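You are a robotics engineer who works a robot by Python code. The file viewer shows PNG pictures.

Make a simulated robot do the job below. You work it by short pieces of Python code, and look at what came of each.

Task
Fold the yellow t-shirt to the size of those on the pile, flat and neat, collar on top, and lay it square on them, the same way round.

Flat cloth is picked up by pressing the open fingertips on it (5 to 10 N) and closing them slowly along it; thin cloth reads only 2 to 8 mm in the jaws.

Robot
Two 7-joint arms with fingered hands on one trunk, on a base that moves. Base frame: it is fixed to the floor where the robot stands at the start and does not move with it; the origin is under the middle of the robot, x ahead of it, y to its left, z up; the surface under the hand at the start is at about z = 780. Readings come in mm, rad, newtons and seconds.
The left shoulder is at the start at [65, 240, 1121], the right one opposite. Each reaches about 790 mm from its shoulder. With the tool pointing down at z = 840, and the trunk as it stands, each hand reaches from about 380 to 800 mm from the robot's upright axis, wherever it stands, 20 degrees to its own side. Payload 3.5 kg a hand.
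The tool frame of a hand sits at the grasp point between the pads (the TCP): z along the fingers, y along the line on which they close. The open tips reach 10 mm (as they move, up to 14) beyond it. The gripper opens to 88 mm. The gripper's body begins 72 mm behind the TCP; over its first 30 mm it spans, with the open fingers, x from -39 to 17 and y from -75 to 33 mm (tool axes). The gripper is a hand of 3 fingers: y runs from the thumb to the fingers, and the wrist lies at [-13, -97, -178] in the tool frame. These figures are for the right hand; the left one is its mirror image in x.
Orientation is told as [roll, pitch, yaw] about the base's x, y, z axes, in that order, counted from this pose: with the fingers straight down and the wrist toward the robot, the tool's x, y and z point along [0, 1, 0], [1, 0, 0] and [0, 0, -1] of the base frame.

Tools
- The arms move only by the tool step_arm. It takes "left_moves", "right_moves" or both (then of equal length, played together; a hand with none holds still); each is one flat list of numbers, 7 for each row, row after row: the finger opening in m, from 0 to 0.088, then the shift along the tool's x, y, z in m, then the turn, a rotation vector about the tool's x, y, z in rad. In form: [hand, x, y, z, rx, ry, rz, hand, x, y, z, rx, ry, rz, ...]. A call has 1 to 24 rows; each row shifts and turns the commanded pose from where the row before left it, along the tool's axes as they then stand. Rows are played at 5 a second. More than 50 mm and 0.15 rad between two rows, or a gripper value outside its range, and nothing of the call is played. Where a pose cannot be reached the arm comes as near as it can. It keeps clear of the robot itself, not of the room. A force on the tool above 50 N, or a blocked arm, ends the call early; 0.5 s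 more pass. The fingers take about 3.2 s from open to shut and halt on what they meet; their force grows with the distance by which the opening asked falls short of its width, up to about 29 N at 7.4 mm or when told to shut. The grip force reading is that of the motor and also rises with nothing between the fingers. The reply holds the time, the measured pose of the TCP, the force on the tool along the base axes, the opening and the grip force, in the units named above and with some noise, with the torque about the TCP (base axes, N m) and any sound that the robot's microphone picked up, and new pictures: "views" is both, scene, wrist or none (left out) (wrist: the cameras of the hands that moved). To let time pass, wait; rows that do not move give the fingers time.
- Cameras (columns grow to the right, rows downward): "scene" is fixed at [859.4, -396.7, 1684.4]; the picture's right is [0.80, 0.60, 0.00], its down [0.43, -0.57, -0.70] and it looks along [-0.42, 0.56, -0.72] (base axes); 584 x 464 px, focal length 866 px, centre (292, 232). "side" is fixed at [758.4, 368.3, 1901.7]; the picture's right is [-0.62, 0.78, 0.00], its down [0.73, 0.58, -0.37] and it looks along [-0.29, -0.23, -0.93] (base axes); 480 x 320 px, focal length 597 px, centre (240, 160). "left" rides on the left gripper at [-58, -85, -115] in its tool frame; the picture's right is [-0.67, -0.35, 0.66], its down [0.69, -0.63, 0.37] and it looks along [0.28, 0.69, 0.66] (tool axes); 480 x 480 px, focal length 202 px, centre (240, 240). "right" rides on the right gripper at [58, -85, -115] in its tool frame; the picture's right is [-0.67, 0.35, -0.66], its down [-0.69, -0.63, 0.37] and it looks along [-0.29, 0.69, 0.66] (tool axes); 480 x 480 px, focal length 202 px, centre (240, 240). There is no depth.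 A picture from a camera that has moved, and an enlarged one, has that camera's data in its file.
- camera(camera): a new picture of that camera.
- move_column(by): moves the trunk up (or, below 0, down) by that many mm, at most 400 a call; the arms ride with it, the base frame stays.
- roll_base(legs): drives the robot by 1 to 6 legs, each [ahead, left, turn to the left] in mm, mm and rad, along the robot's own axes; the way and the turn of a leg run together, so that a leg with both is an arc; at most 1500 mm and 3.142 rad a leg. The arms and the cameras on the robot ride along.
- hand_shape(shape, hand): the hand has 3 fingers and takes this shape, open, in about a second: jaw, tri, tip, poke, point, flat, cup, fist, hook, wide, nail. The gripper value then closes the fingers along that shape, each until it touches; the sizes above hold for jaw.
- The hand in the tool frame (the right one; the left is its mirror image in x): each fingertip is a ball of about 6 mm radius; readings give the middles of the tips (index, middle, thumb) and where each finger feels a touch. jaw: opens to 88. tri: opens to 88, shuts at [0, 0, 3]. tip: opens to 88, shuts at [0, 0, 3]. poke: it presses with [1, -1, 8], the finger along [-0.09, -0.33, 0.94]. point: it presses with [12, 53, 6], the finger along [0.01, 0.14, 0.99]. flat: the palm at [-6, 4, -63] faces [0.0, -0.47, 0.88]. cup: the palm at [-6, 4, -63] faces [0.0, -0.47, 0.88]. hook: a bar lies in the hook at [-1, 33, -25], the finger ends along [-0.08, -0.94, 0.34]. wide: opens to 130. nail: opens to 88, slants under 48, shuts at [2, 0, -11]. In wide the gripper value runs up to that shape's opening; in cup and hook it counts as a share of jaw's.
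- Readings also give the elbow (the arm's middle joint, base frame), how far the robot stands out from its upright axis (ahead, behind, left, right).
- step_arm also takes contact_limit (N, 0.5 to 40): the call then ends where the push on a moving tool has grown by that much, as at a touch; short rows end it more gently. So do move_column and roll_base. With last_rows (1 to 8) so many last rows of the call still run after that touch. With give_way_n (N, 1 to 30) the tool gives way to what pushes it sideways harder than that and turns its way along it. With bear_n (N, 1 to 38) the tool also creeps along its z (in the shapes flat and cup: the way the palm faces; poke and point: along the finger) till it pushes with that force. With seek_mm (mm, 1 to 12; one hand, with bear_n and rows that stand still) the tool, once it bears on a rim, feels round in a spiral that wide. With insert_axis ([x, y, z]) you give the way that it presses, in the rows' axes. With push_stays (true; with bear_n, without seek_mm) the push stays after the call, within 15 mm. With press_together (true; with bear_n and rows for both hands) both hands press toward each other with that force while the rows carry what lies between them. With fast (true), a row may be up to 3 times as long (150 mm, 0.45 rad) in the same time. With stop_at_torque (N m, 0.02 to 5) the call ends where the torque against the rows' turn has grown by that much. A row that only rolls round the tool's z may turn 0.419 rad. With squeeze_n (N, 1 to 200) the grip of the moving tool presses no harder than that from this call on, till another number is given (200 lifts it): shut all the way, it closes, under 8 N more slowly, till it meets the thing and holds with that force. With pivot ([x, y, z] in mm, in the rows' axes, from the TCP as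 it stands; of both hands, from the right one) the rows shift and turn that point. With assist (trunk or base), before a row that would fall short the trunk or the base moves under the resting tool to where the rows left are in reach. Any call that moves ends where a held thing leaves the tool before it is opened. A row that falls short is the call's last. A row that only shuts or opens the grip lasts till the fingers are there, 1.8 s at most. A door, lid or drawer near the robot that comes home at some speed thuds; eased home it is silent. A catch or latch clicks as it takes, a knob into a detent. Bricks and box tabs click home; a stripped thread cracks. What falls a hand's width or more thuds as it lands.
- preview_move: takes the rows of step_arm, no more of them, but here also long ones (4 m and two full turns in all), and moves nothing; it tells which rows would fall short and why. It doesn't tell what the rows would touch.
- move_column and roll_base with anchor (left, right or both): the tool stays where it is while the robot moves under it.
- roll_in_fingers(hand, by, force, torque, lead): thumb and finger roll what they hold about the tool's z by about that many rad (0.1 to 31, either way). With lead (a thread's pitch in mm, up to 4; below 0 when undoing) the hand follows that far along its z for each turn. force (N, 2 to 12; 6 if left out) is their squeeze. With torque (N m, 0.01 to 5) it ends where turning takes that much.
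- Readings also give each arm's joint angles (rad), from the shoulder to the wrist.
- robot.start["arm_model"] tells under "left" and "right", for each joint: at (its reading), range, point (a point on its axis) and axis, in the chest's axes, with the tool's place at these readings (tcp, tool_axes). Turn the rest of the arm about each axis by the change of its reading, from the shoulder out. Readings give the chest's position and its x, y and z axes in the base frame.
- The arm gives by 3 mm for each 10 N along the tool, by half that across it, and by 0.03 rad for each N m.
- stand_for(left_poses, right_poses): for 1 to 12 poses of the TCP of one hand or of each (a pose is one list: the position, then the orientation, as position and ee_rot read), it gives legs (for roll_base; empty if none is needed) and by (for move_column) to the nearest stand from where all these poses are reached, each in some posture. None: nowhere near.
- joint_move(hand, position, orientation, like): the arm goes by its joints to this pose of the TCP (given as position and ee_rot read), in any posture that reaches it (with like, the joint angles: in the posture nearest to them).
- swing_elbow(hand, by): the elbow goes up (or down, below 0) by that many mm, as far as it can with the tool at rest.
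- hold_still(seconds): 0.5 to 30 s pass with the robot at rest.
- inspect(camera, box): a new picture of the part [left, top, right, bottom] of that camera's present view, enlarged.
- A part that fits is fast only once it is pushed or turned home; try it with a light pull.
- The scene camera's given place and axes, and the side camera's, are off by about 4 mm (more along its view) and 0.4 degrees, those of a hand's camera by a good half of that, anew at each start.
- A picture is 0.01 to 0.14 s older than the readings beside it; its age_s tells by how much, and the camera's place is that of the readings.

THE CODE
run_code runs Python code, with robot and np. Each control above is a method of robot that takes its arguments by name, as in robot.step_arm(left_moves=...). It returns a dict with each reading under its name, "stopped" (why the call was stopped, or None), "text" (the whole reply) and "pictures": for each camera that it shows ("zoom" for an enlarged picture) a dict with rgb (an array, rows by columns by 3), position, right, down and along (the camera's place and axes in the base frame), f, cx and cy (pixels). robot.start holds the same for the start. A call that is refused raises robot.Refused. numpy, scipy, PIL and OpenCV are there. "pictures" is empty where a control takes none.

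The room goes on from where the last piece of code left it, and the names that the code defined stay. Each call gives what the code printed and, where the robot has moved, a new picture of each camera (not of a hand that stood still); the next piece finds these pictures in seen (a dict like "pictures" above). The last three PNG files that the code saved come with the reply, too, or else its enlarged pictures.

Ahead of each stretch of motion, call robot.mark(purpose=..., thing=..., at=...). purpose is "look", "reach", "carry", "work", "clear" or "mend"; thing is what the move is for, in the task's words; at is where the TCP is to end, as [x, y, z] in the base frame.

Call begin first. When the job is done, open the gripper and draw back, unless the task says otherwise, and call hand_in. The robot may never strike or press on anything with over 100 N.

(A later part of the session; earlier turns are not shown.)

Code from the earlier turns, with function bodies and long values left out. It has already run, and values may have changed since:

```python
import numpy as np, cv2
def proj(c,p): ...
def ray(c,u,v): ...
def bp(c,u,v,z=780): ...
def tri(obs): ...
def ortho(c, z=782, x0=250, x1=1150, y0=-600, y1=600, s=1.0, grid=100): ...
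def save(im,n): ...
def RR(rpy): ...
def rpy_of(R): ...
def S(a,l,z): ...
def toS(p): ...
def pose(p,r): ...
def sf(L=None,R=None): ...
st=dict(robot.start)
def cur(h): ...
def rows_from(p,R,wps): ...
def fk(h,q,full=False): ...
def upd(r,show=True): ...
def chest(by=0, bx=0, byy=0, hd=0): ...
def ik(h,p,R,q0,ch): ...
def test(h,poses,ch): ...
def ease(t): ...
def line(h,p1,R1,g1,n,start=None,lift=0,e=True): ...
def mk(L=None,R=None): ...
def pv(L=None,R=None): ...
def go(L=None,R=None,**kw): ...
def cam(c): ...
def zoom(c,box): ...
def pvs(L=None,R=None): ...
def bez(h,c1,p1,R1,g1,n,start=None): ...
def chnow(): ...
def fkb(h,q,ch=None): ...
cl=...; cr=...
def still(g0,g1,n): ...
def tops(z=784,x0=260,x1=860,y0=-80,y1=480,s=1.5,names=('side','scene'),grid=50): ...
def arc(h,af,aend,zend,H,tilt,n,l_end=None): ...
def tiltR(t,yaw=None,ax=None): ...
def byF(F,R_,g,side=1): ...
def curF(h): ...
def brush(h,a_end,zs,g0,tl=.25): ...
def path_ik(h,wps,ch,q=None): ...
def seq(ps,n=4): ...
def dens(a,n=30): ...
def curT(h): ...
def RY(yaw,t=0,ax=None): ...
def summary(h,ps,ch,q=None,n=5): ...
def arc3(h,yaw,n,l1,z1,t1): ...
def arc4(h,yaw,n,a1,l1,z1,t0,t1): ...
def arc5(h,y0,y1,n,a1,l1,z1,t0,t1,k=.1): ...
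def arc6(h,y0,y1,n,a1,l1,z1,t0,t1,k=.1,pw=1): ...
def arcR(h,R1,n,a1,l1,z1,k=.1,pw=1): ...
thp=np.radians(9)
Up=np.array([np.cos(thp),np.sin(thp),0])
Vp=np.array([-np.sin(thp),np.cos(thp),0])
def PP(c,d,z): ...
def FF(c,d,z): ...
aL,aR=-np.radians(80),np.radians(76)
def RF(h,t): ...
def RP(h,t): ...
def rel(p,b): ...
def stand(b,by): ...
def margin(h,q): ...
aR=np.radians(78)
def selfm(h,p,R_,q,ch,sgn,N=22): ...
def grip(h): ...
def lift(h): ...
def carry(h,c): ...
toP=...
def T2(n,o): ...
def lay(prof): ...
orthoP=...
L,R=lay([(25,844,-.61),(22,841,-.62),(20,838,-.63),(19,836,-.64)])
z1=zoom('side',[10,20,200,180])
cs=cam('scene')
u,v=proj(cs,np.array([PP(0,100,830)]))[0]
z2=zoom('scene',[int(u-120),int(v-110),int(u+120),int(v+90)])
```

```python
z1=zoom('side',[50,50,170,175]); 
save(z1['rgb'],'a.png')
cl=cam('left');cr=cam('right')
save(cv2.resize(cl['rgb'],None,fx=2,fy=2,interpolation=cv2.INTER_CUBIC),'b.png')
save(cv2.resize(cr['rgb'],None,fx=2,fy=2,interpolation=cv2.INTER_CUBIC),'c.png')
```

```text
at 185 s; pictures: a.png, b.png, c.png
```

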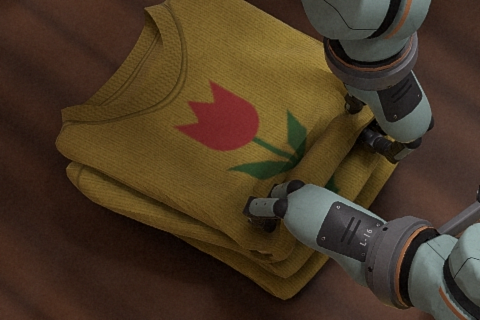

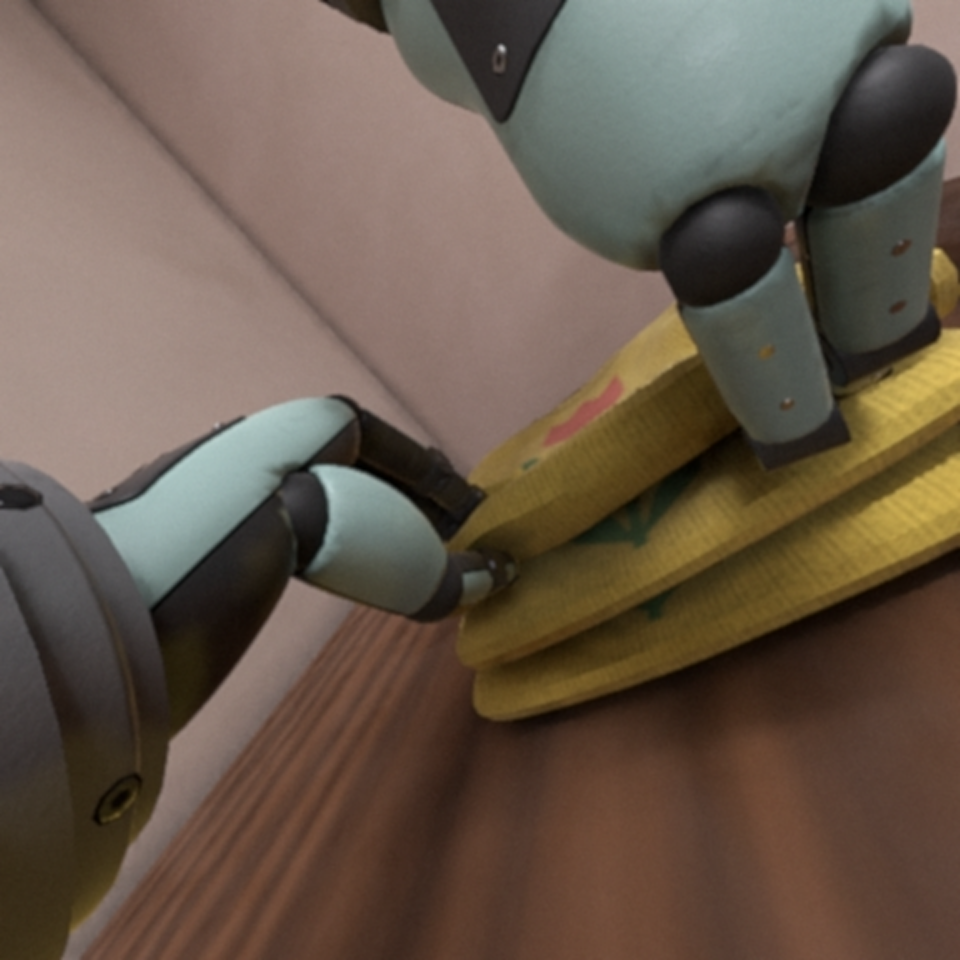

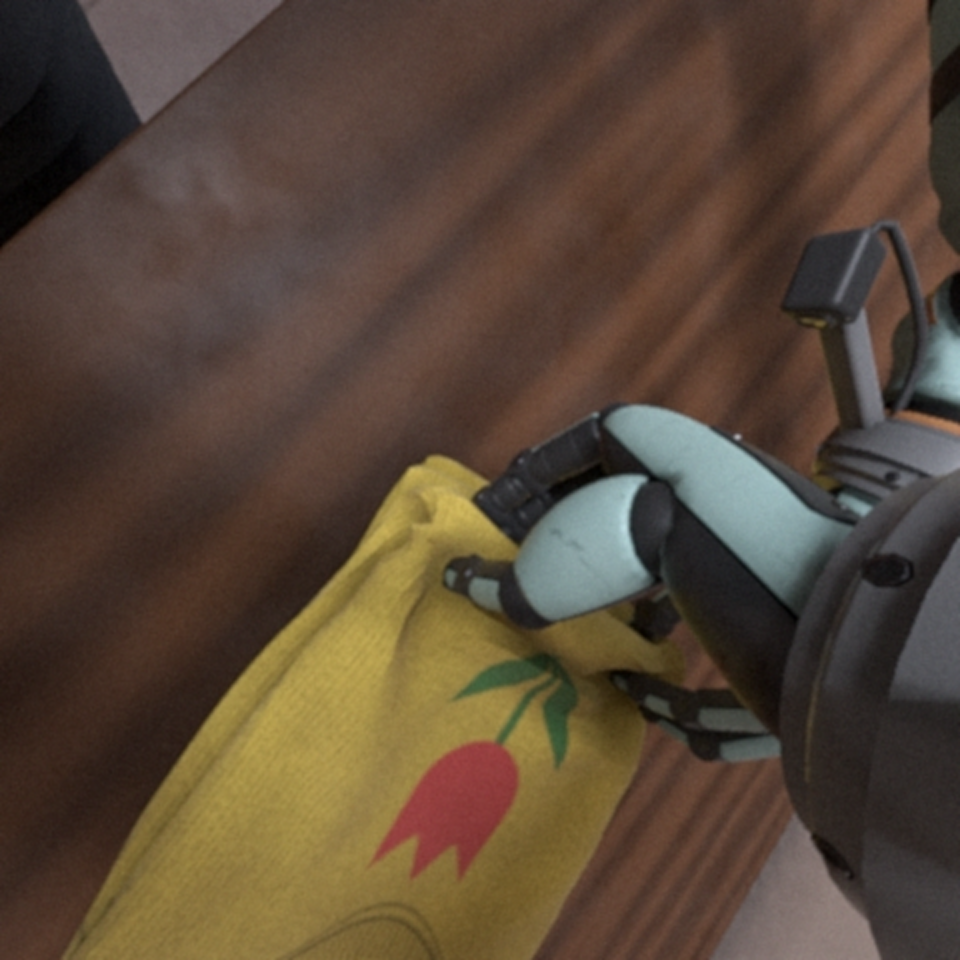

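```python
prof=[(12,-.53,28,842.5),(17,-.42,27.5,844),(22,-.32,27,845),(27,-.23,26.5,845),(32,-.15,26,845),(37,-.08,25.5,845),(42,-.02,25,845),(42,0,25,845)]
cLt=toP(curF('left'))[0];cRt=toP(curT('right'))[0]
L=[byF(PP(cLt-2,d,z),RP('left',t),g,1) for g,t,d,z in prof]
R=[byF(PP(cRt,d-1,z-1),RP('right',t),g,-1) for g,t,d,z in prof]
for l,r in zip(L,R):
    print(toP(l[0]),toP(l[0]+l[1]@[0,-(l[2]/2+6),3]),'|',toP(r[0]),toP(r[0]+r[1]@[0,(r[2]/2+6),3]))
print(pvs(L,R))
```

```text
[ 48.2  16.3 839.1] [ 46.1   7.6 830.6] | [-55.   15.4 838.2] [-52.5   6.7 829.6]
[ 47.8  13.2 840.9] [ 45.3   1.4 832.4] | [-54.5  12.3 840. ] [-5.150e+01  6.000e-01  8.314e+02]
[ 47.3  10.2 842.6] [ 44.4  -4.8 834.5] | [-54.    9.3 841.6] [-50.4  -5.6 833.5]
[ 46.9   7.1 843.5] [ 43.5 -10.9 836.2] | [-53.4   6.2 842.6] [-49.4 -11.6 835.3]
[ 46.5   4.1 844.7] [ 42.7 -16.8 838.5] | [-52.9   3.3 843.8] [-48.4 -17.6 837.6]
[ 46.    1.2 846.1] [ 41.8 -22.6 841.1] | [-5.240e+01  4.000e-01  8.451e+02] [-47.3 -23.3 840.2]
[ 45.6  -1.6 847.5] [ 40.9 -28.2 843.9] | [-51.9  -2.5 846.5] [-46.3 -28.8 842.9]
[ 45.6  -1.6 848. ] [ 40.9 -28.2 845. ] | [-51.9  -2.4 847. ] [-46.3 -28.8 844. ]
every row is in reach
True
at 185 s; pictures: scene, side
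```

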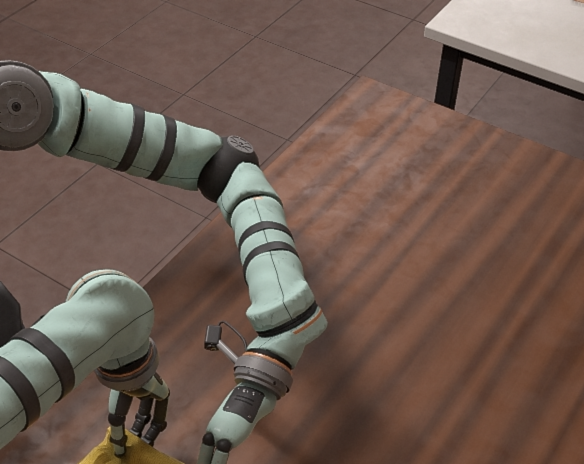

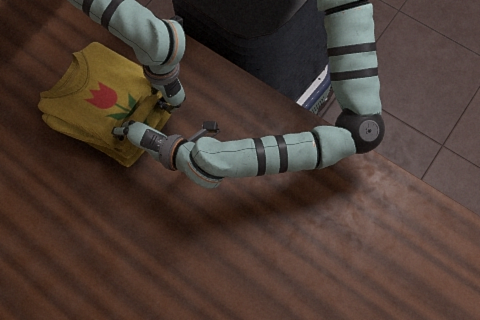

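```python
robot.mark(purpose='clear',thing='yellow t-shirt',at=[float(x) for x in L[-1][0]])
r=go(L,R)
print(r['text'] if isinstance(r,dict) else st['text'])
for h in ['left','right']:
    print(h, toP(cur(h)[0]), toP(curF(h)), toP(curT(h)))
z1=zoom('side',[50,50,170,175]); 
save(z1['rgb'],'a.png')
cl=cam('left');cr=cam('right')
save(cv2.resize(cl['rgb'],None,fx=2,fy=2,interpolation=cv2.INTER_CUBIC),'b.png')
save(cv2.resize(cr['rgb'],None,fx=2,fy=2,interpolation=cv2.INTER_CUBIC),'c.png')
```

```text
stopped None t 187.1
left [516.3, -74.4, 847.2] [-0.002, -0.002, -1.236] F [0.3, 0.3, 1.8] gap 39.4 grip 0.0 elbow [319.0, 250.0, 1019.0]
right [419.9, -88.7, 846.1] [-0.005, 0.005, 1.52] F [0.7, 1.3, -0.5] gap 40.5 grip 0.0 elbow [383.0, -469.0, 997.0]
clock: 187.1
left_position: [516.3, -74.4, 847.2]
left_ee_rot: [-0.002, -0.002, -1.236]
left_contact_force: [0.3, 0.3, 1.8]
left_moment: [0.11, 0.08, -0.16]
left_finger_gap: 39.4
left_grip_force: 0.0
left_shape: jaw
left_fingertips: [[-4.7, 26.9, 4.0], [9.0, 27.9, 2.4], [1.0, -26.8, 3.6]]
left_joint angles: [1.323, 1.077, -0.991, 1.838, 1.908, -1.154, 0.058]
left_elbow: [319.0, 250.0, 1019.0]
right_position: [419.9, -88.7, 846.1]
right_ee_rot: [-0.005, 0.005, 1.52]
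right_contact_force: [0.7, 1.3, -0.5]
right_moment: [-0.15, 0.02, 0.0]
right_finger_gap: 40.5
right_grip_force: 0.0
right_shape: jaw
right_fingertips: [[4.7, 27.0, 3.1], [-8.5, 26.6, 3.1], [0.0, -26.5, 1.5]]
right_joint angles: [1.51, 0.555, -1.124, 1.824, -2.133, 1.243, 2.808]
right_elbow: [383.0, -469.0, 997.0]
left joints allow a turn about the tool's z of: [1.396, -1.047]
right joints allow a turn about the tool's z of: [0.349, -1.571]
trunk travel left (down, up): [-143.0, 311.0]
robot x, y, heading: [-17.9, -181.5, -0.002]
stands out: [570.0, 230.0, 500.0, 340.0]
chest position: [35.2, -181.8, 1059.4]
chest axes: [[0.9665, -0.0042, -0.2565], [0.0041, 1.0, -0.0008], [0.2565, -0.0003, 0.9665]]
left [ 46.1  -1.4 847.2] [ 53.   25.2 844.1] [ 42.3 -28.  843.5]
right [-51.4  -2.4 846.1] [-44.  -28.2 842.9] [-56.8  23.6 844.7]
at 188 s; pictures: scene, right, left, side, a.png, b.png, c.png
```

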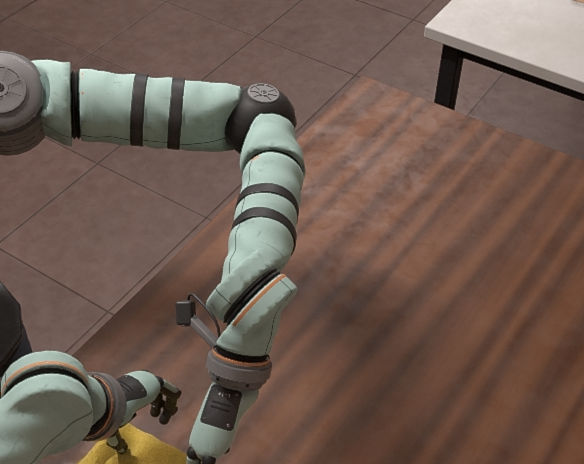

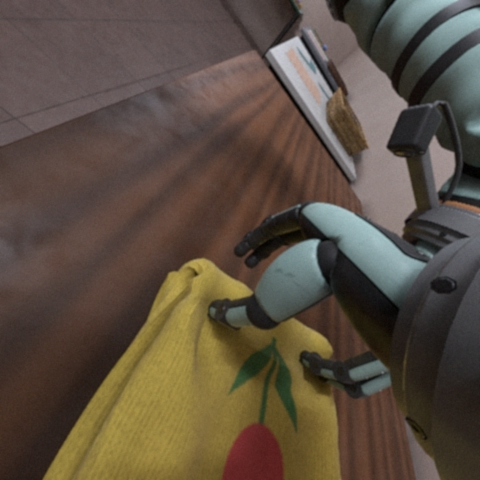

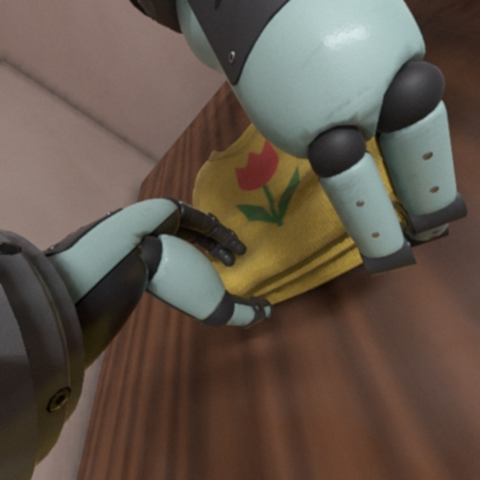

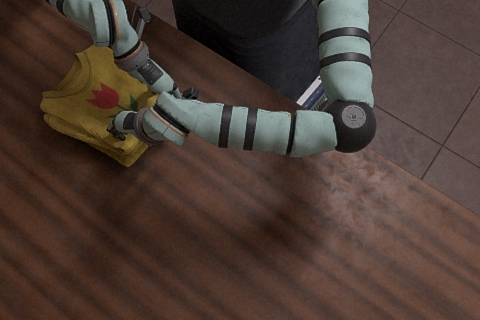

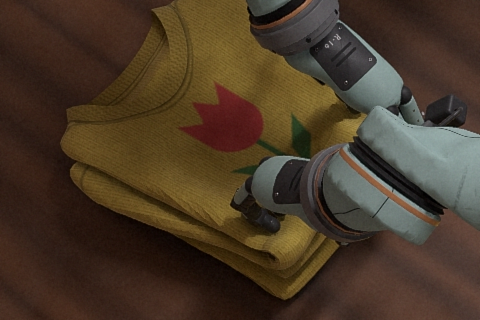

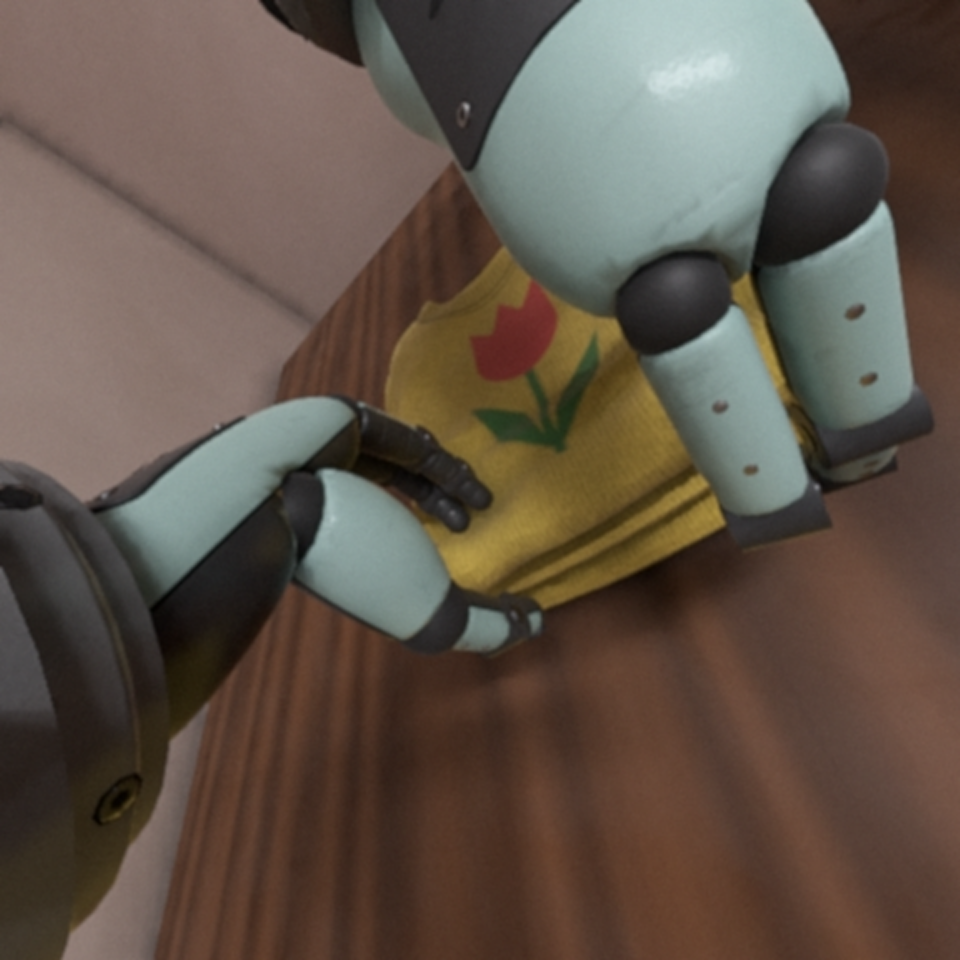

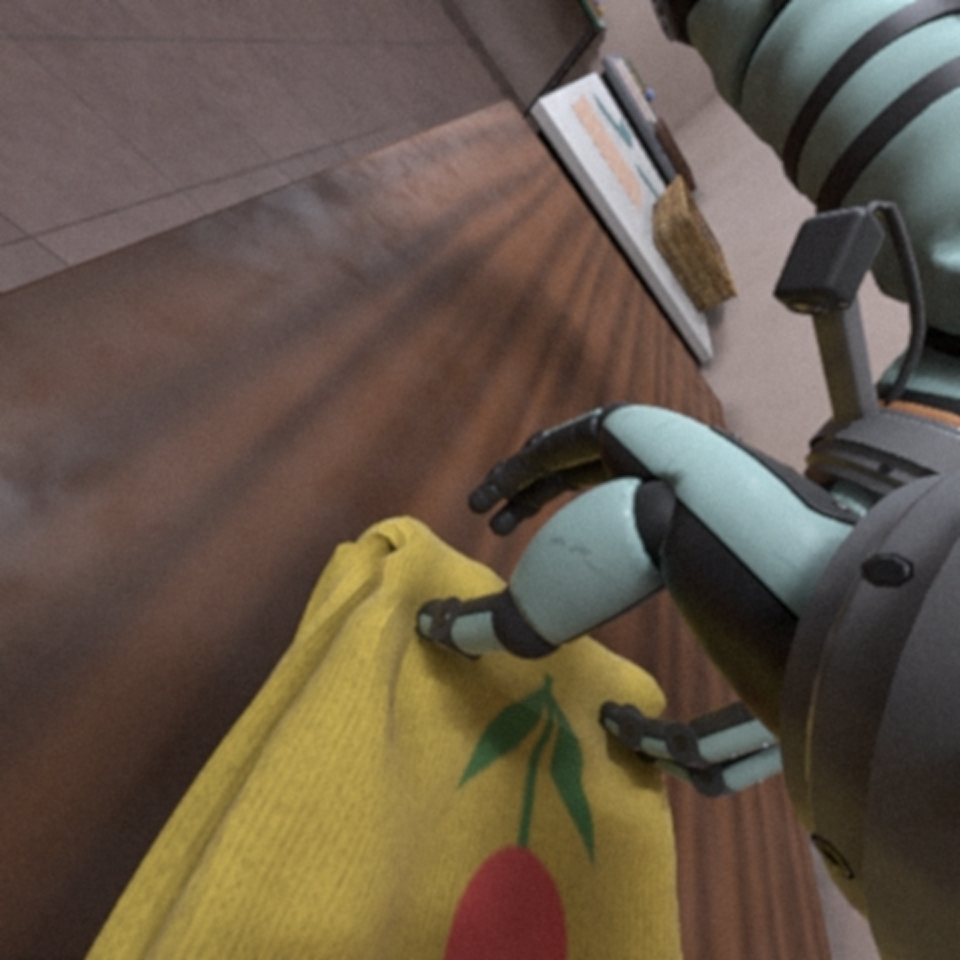

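```python
z1=zoom('side',[25,30,165,175]); 
save(orthoP(z1,835),'a.png')
z2=zoom('side',[35,90,145,170]); save(cv2.resize(z2['rgb'],None,fx=2,fy=2,interpolation=cv2.INTER_CUBIC),'b.png')
zl=zoom('left',[170,100,430,330]); save(cv2.resize(zl['rgb'],None,fx=2,fy=2,interpolation=cv2.INTER_CUBIC),'c.png')
```

```text
at 188 s; pictures: a.png, b.png, c.png
```

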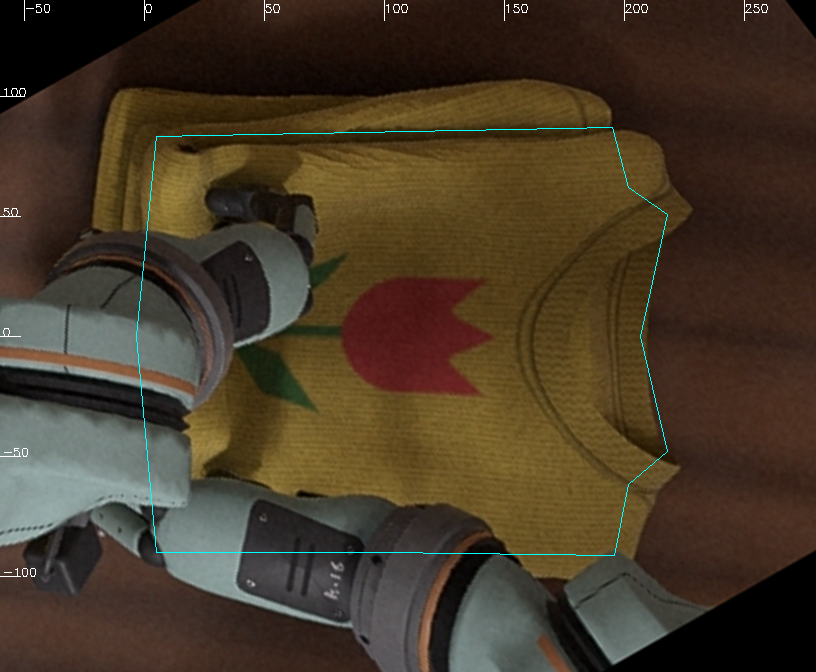

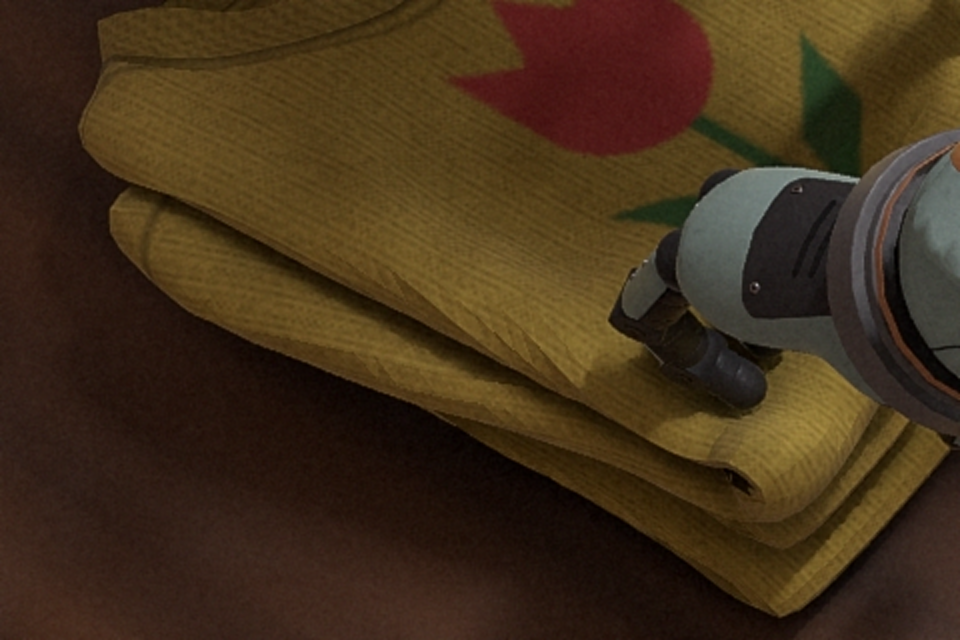

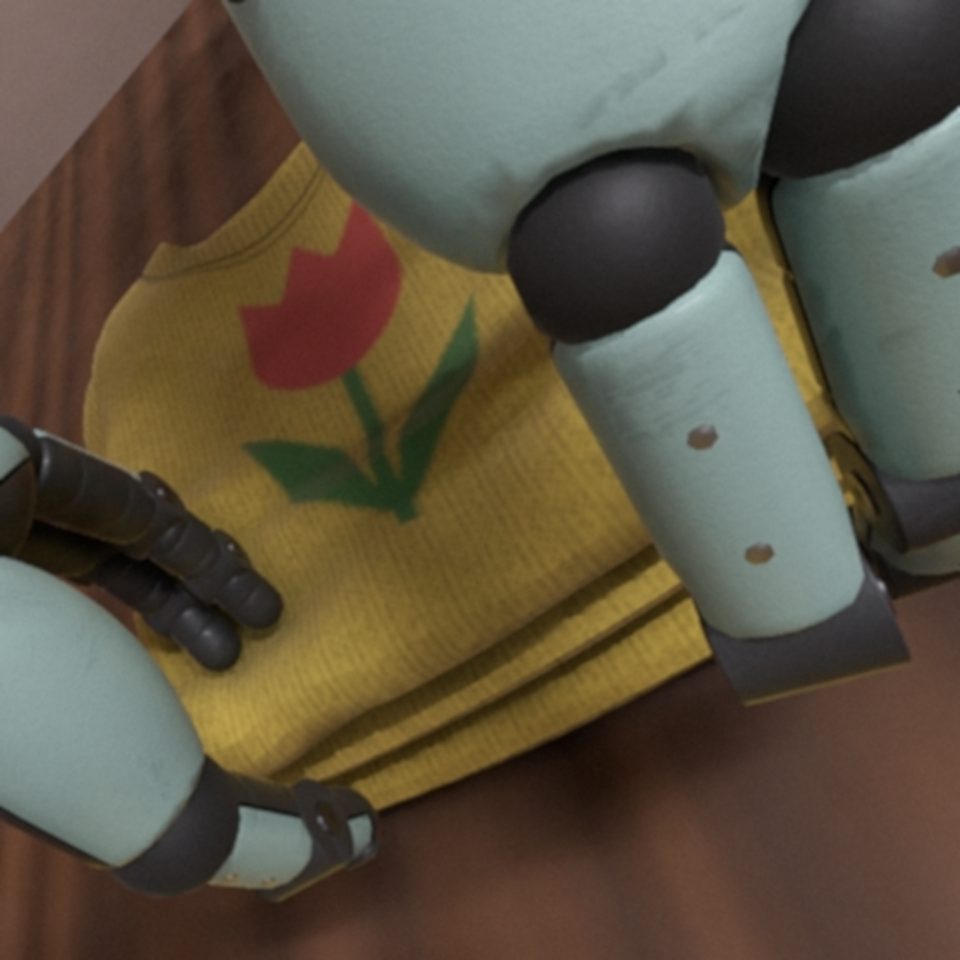

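```python
print(aL,aR,thp,Up,Vp)
RL_=RY(thp-np.pi/2,0,Up);RR_=RY(thp+np.pi/2-.2,0,Up)
print(rpy_of(RL_),rpy_of(RR_))
pL=PP(132,162,862);pR=PP(-130,150,862)
L=bez('left',PP(70,10,925),pL,RL_,42,11)
R=bez('right',PP(-70,10,925),pR,RR_,42,11)
for l,r in zip(L,R): print(toP(l[0]),toP(r[0]))
pvs(L,R)
L2=L+[(PP(125,162,835),RL_,42),(PP(120,162,812),RL_,42),(PP(95,162,818),RL_,42)]
R2=R+[(PP(-122,150,835),RR_,42),(PP(-118,150,822),RR_,42),(PP(-98,150,822),RR_,42)]
pvs(L2,R2)
```

```text
-1.3962634015954636 1.361356816555577 0.15707963267948966 [0.98768834 0.15643447 0.        ] [-0.15643447  0.98768834  0.        ]
[ 0.          0.         -1.41371669] [0.         0.         1.52787596]
[4.890e+01 4.000e-01 8.556e+02] [-5.360e+01 -5.000e-01  8.546e+02]
[ 53.2   4.2 865.6] [-57.1   3.3 864.8]
[ 58.9  11.1 875.3] [-62.    9.9 874.7]
[ 66.2  21.7 883.3] [-68.3  19.9 882.9]
[ 74.8  36.3 888.5] [-76.   33.7 888.2]
[ 84.5  54.9 890.2] [-84.9  51.  890. ]
[ 95.   76.6 888.3] [-94.7  71.1 888.2]
[105.7 100.1 883.4] [-104.8   92.9  883.3]
[116.  123.7 876.4] [-114.6  114.7  876.4]
[125.  145.1 868.7] [-123.3  134.4  868.7]
[132. 162. 862.] [-130.  150.  862.]
every row is in reach
every row is in reach
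at 188 s; pictures: scene, side
```

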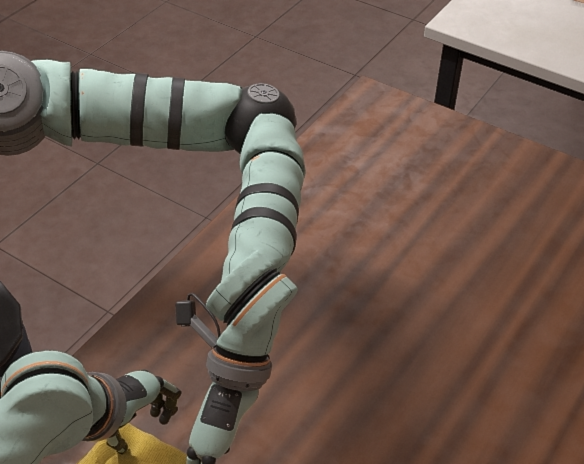

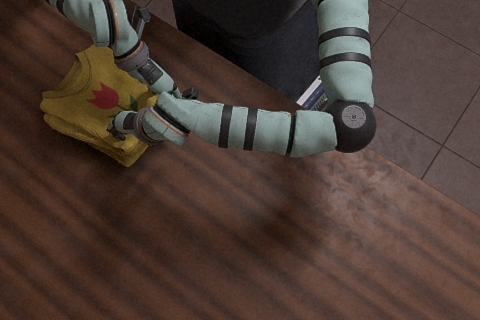

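```python
robot.mark(purpose='reach',thing='side edges of the yellow t-shirt',at=[float(x) for x in pL])
r=go(L,R)
for h in ['left','right']:
    print(h, toP(cur(h)[0]), toP(curF(h)), toP(curT(h)))
z1=zoom('side',[25,30,165,175]); 
save(orthoP(z1,835),'a.png')
cl=cam('left');cr=cam('right')
print(toP(cl['position']),toP(cr['position']))
save(orthoP(cl,825),'b.png')
save(orthoP(cr,830),'c.png')
```

```text
stopped None t 191.3
left [626.5, -222.6, 861.9] [-0.007, 0.005, -1.416] F [1.4, -2.4, 2.3] gap 40.8 grip 0.1 elbow [394.0, 51.0, 1025.0]
right [366.0, -251.5, 861.9] [0.005, 0.0, 1.529] F [-1.1, 2.1, -0.3] gap 41.5 grip 0.0 elbow [306.0, -627.0, 1017.0]
left [131.7 162.2 861.9] [133.8 189.6 858.5] [132.8 135.4 858.4]
right [-130.1  150.   861.9] [-122.9  124.1  858.8] [-135.   177.8  860.1]
[ 73.8  75.8 978.2] [-204.7  222.2  977.8]
at 191 s; pictures: scene, right, left, side, a.png, b.png, c.png
```

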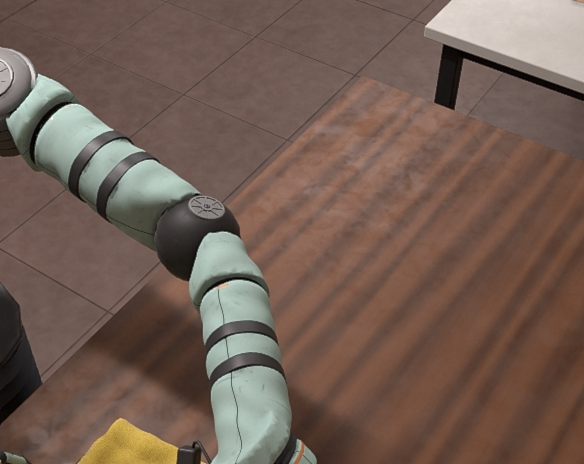

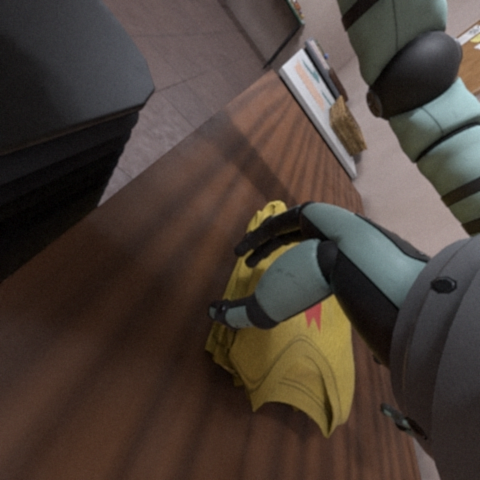

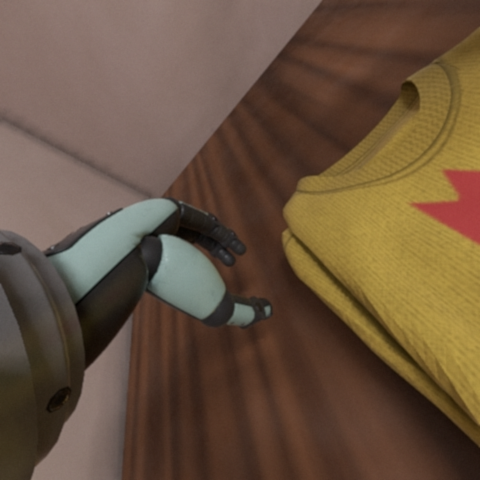

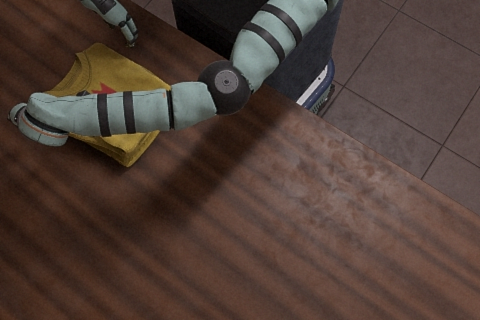

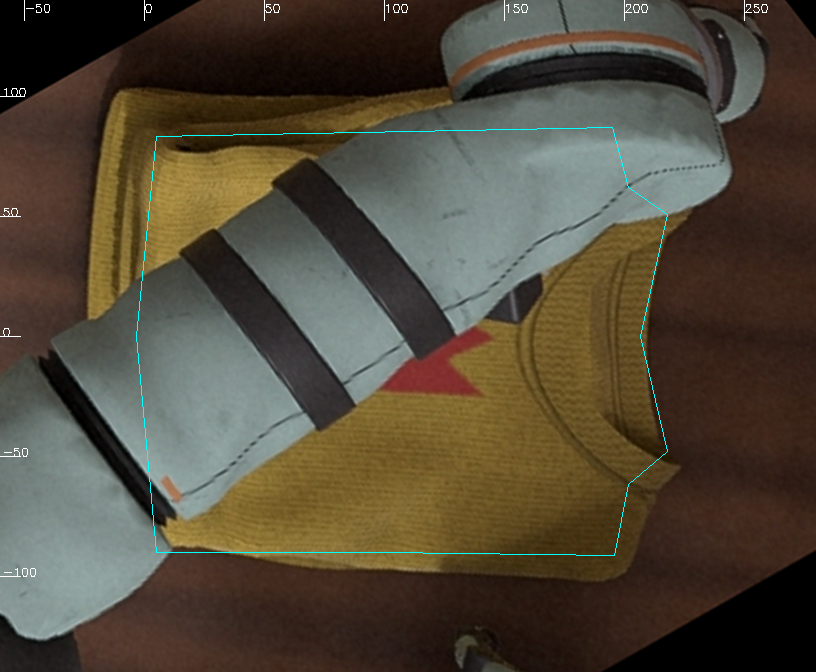

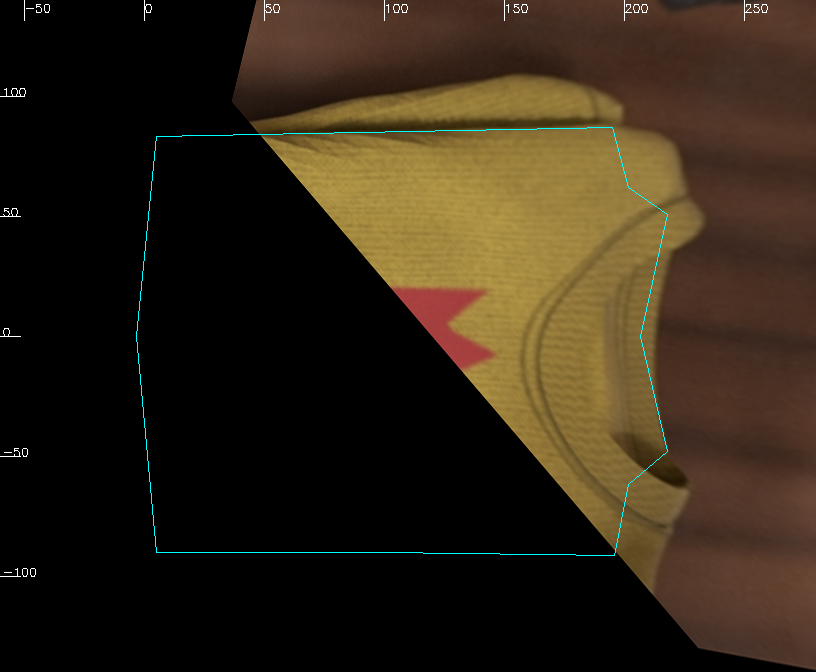

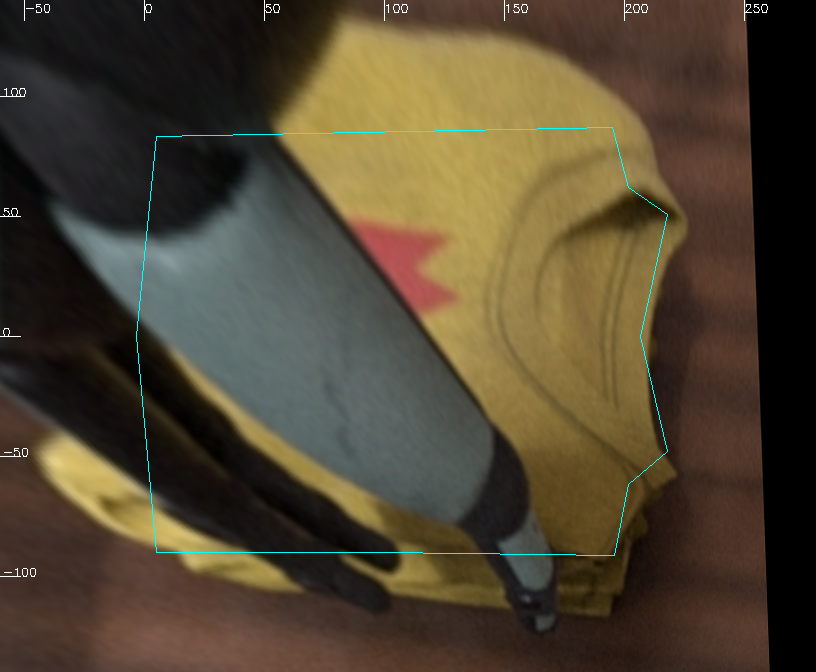

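```python
zr=zoom('right',[170,270,370,450]); save(cv2.resize(zr['rgb'],None,fx=2,fy=2,interpolation=cv2.INTER_CUBIC),'a.png');print(zr['rgb'].shape)
zr2=zoom('right',[200,180,320,300]); save(cv2.resize(zr2['rgb'],None,fx=1.5,fy=1.5,interpolation=cv2.INTER_CUBIC),'b.png')
zl=zoom('left',[230,160,480,460]); save(cv2.resize(zl['rgb'],None,fx=2,fy=2,interpolation=cv2.INTER_CUBIC),'c.png');print(zl['rgb'].shape)
```

```text
(480, 480, 3)
(480, 480, 3)
at 191 s; pictures: a.png, b.png, c.png
```

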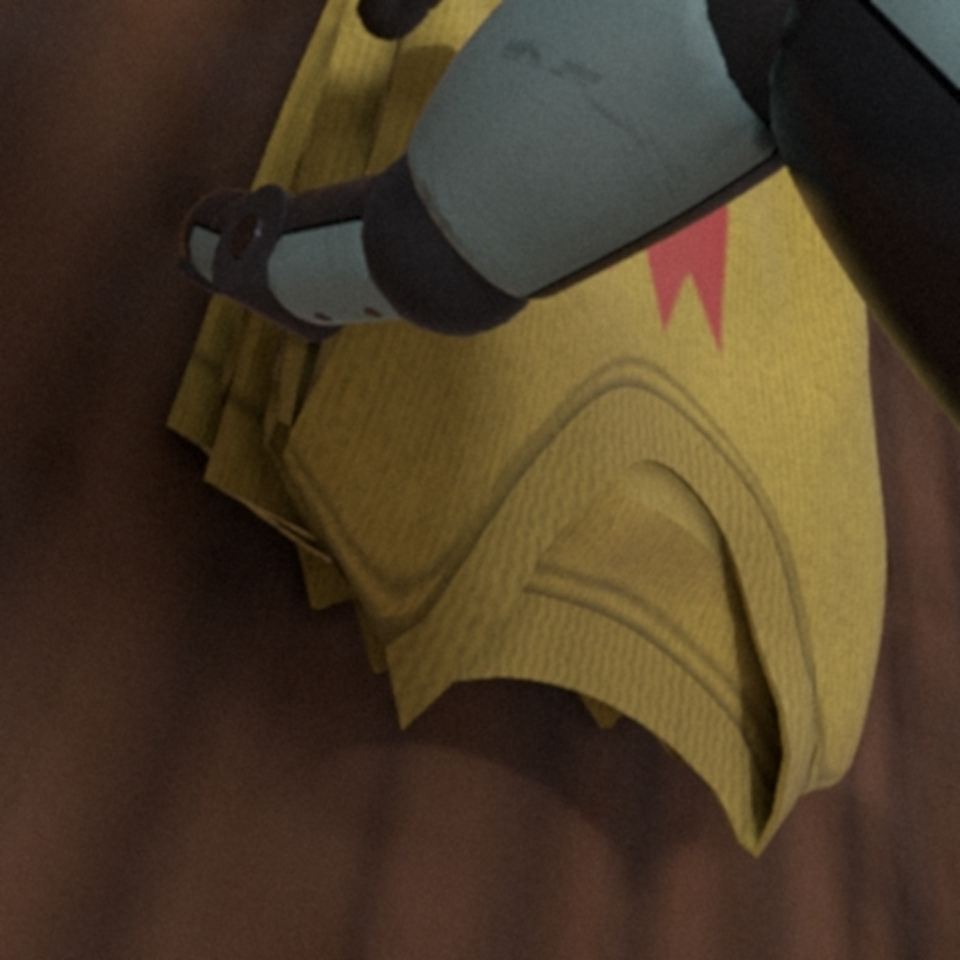

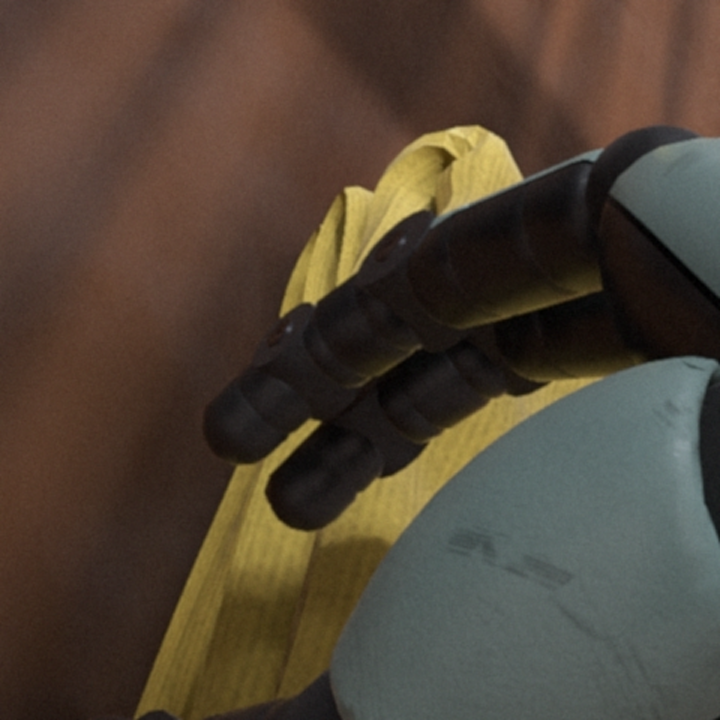

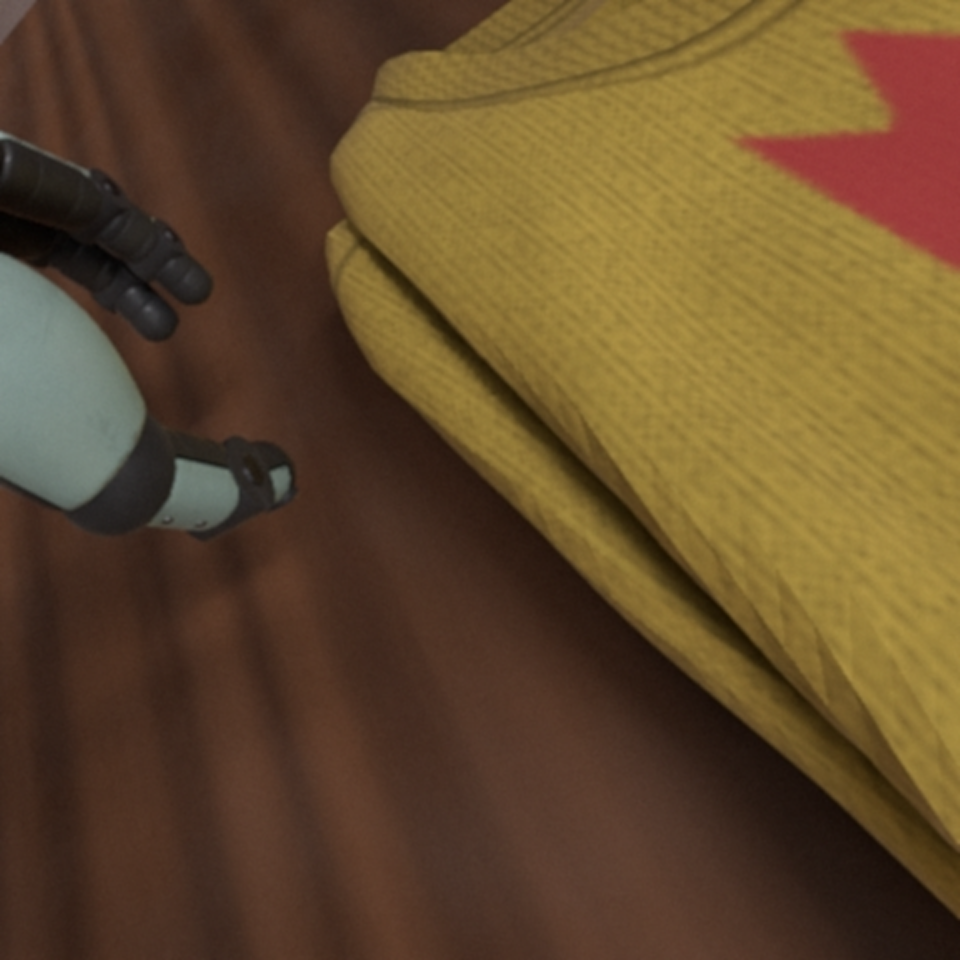

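```python
print(st['right_joint angles'],st["right joints allow a turn about the tool's z of"],st['left_joint angles'])
RL_=RY(thp-np.pi/2+.15,0,Up);RR_=RY(thp+np.pi/2+.08,0,Up)
def tips(w,h):
    p,R_,g=w;s=1 if h=='right' else -1
    return [toP(p+R_@np.array(t)) for t in [(s*4.7,g/2+6.5,3),(-s*8.7,g/2+6.5,3),(0,-g/2-6.5,3)]]
L=line('left',PP(123,156,824),RL_,26,5)+[(PP(c,156,z),RL_,26) for c,z in [(118,821),(114,821),(110.5,821.5),(107,822)]]
R=line('right',PP(-116,152,822),RR_,41,5)+[(PP(c,152,z),RR_,41) for c,z in [(-112,818),(-109,817),(-106,817),(-104.5,817)]]
for l,r in zip(L,R): print(*tips(l,'left'),'|',*tips(r,'right'))
pvs(L,R)
```

```text
[1.285, 1.112, -0.96, 2.313, -1.941, 1.208, 2.71] [0.175, -4.712] [1.637, 0.422, -1.0, 0.887, 2.089, -1.375, -0.333]
[126.2 186.8 853.1] [139.6 186.5 853. ] [129.9 135.8 853.2] | [-128.3  122.7  852.9] [-115.1  124.8  852.8] [-132.2  177.2  852.8]
[125.1 184.  844.6] [138.4 183.3 844.5] [127.1 136.  844.7] | [-126.9  123.3  843.9] [-113.6  124.5  843.9] [-127.3  177.8  843.9]
[123.7 181.1 835.2] [137.  179.9 835.2] [124.2 136.  835.3] | [-125.3  124.   834. ] [-111.9  124.4  834. ] [-122.   178.3  834. ]
[122.3 178.3 826.7] [135.6 176.7 826.7] [121.7 136.1 826.8] | [-123.9  124.8  825.1] [-110.5  124.3  825.1] [-117.1  178.7  825.1]
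[121.3 176.  821. ] [134.5 174.  821. ] [120.1 136.7 821. ] | [-122.8  125.5  819. ] [-109.5  124.4  819. ] [-113.8  178.9  819. ]
[116.3 176.  818. ] [129.5 174.  818. ] [115.1 136.7 818. ] | [-118.8  125.5  815. ] [-105.5  124.4  815. ] [-109.8  178.9  815. ]
[112.3 176.  818. ] [125.5 174.  818. ] [111.1 136.7 818. ] | [-115.8  125.5  814. ] [-102.5  124.4  814. ] [-106.8  178.9  814. ]
[108.8 176.  818.5] [122.  174.  818.5] [107.6 136.7 818.5] | [-112.8  125.5  814. ] [-99.5 124.4 814. ] [-103.8  178.9  814. ]
[105.3 176.  819. ] [118.5 174.  819. ] [104.1 136.7 819. ] | [-111.3  125.5  814. ] [-98.  124.4 814. ] [-102.3  178.9  814. ]
every row is in reach
at 191 s; pictures: scene, side
```

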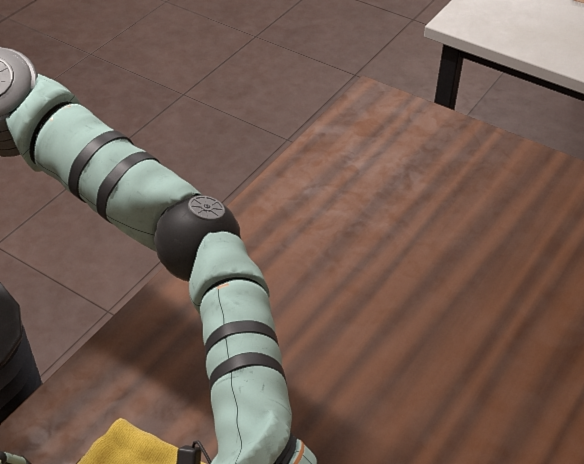

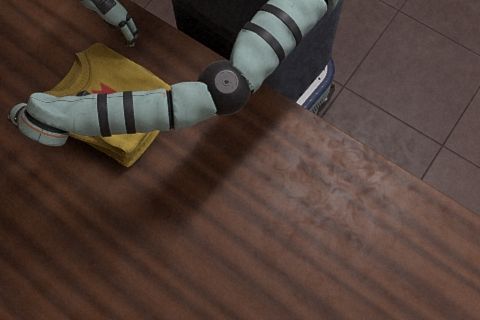

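```python
RR_=RY(thp+np.pi/2+.15,0,Up)
R=line('right',PP(-116,156,823),RR_,41,5)+[(PP(c,156,z),RR_,41) for c,z in [(-111,819),(-108,818),(-105.5,818),(-103.5,818)]]
print(*tips(R[-1],'right'))
if pvs(L,R):
    robot.mark(purpose='work',thing='square the edges of the yellow t-shirt',at=[float(x) for x in L[-1][0]])
    r=go(L,R)
    for h in ['left','right']:
        print(h, toP(cur(h)[0]), toP(curF(h)), toP(curT(h)))
    z1=zoom('side',[25,30,165,175]); 
    save(orthoP(z1,835),'a.png')
    cl=cam('left');cr=cam('right')
    print(toP(cl['position']),toP(cr['position']))
    save(orthoP(cl,826),'b.png')
    zl=zoom('left',[180,150,480,450]); zr=zoom('right',[150,170,450,470])
    save(np.hstack([zl['rgb'],zr['rgb']]),'c.png')
```

```text
[-112.2  130.   815. ] [-98.9 128.  815. ] [-99.5 182.7 815. ]
every row is in reach
stopped None t 193.6
left [600.3, -220.7, 821.9] [0.005, 0.0, -1.267] F [1.0, 0.4, 1.0] gap 26.2 grip 0.1 elbow [389.0, 92.0, 1005.0]
right [393.2, -253.3, 818.1] [0.002, -0.005, 1.88] F [-0.7, 1.3, -0.1] gap 41.8 grip 0.0 elbow [320.0, -607.0, 998.0]
left [106.2 156.2 821.9] [111.5 174.2 818.6] [103.  137.6 819.6]
right [-103.5  156.   818.1] [-105.7  129.2  815.1] [-98.5 183.8 816.2]
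[ 35.   78.7 937.2] [-149.   249.7  933.4]
at 194 s; pictures: scene, right, left, side, a.png, b.png, c.png
```

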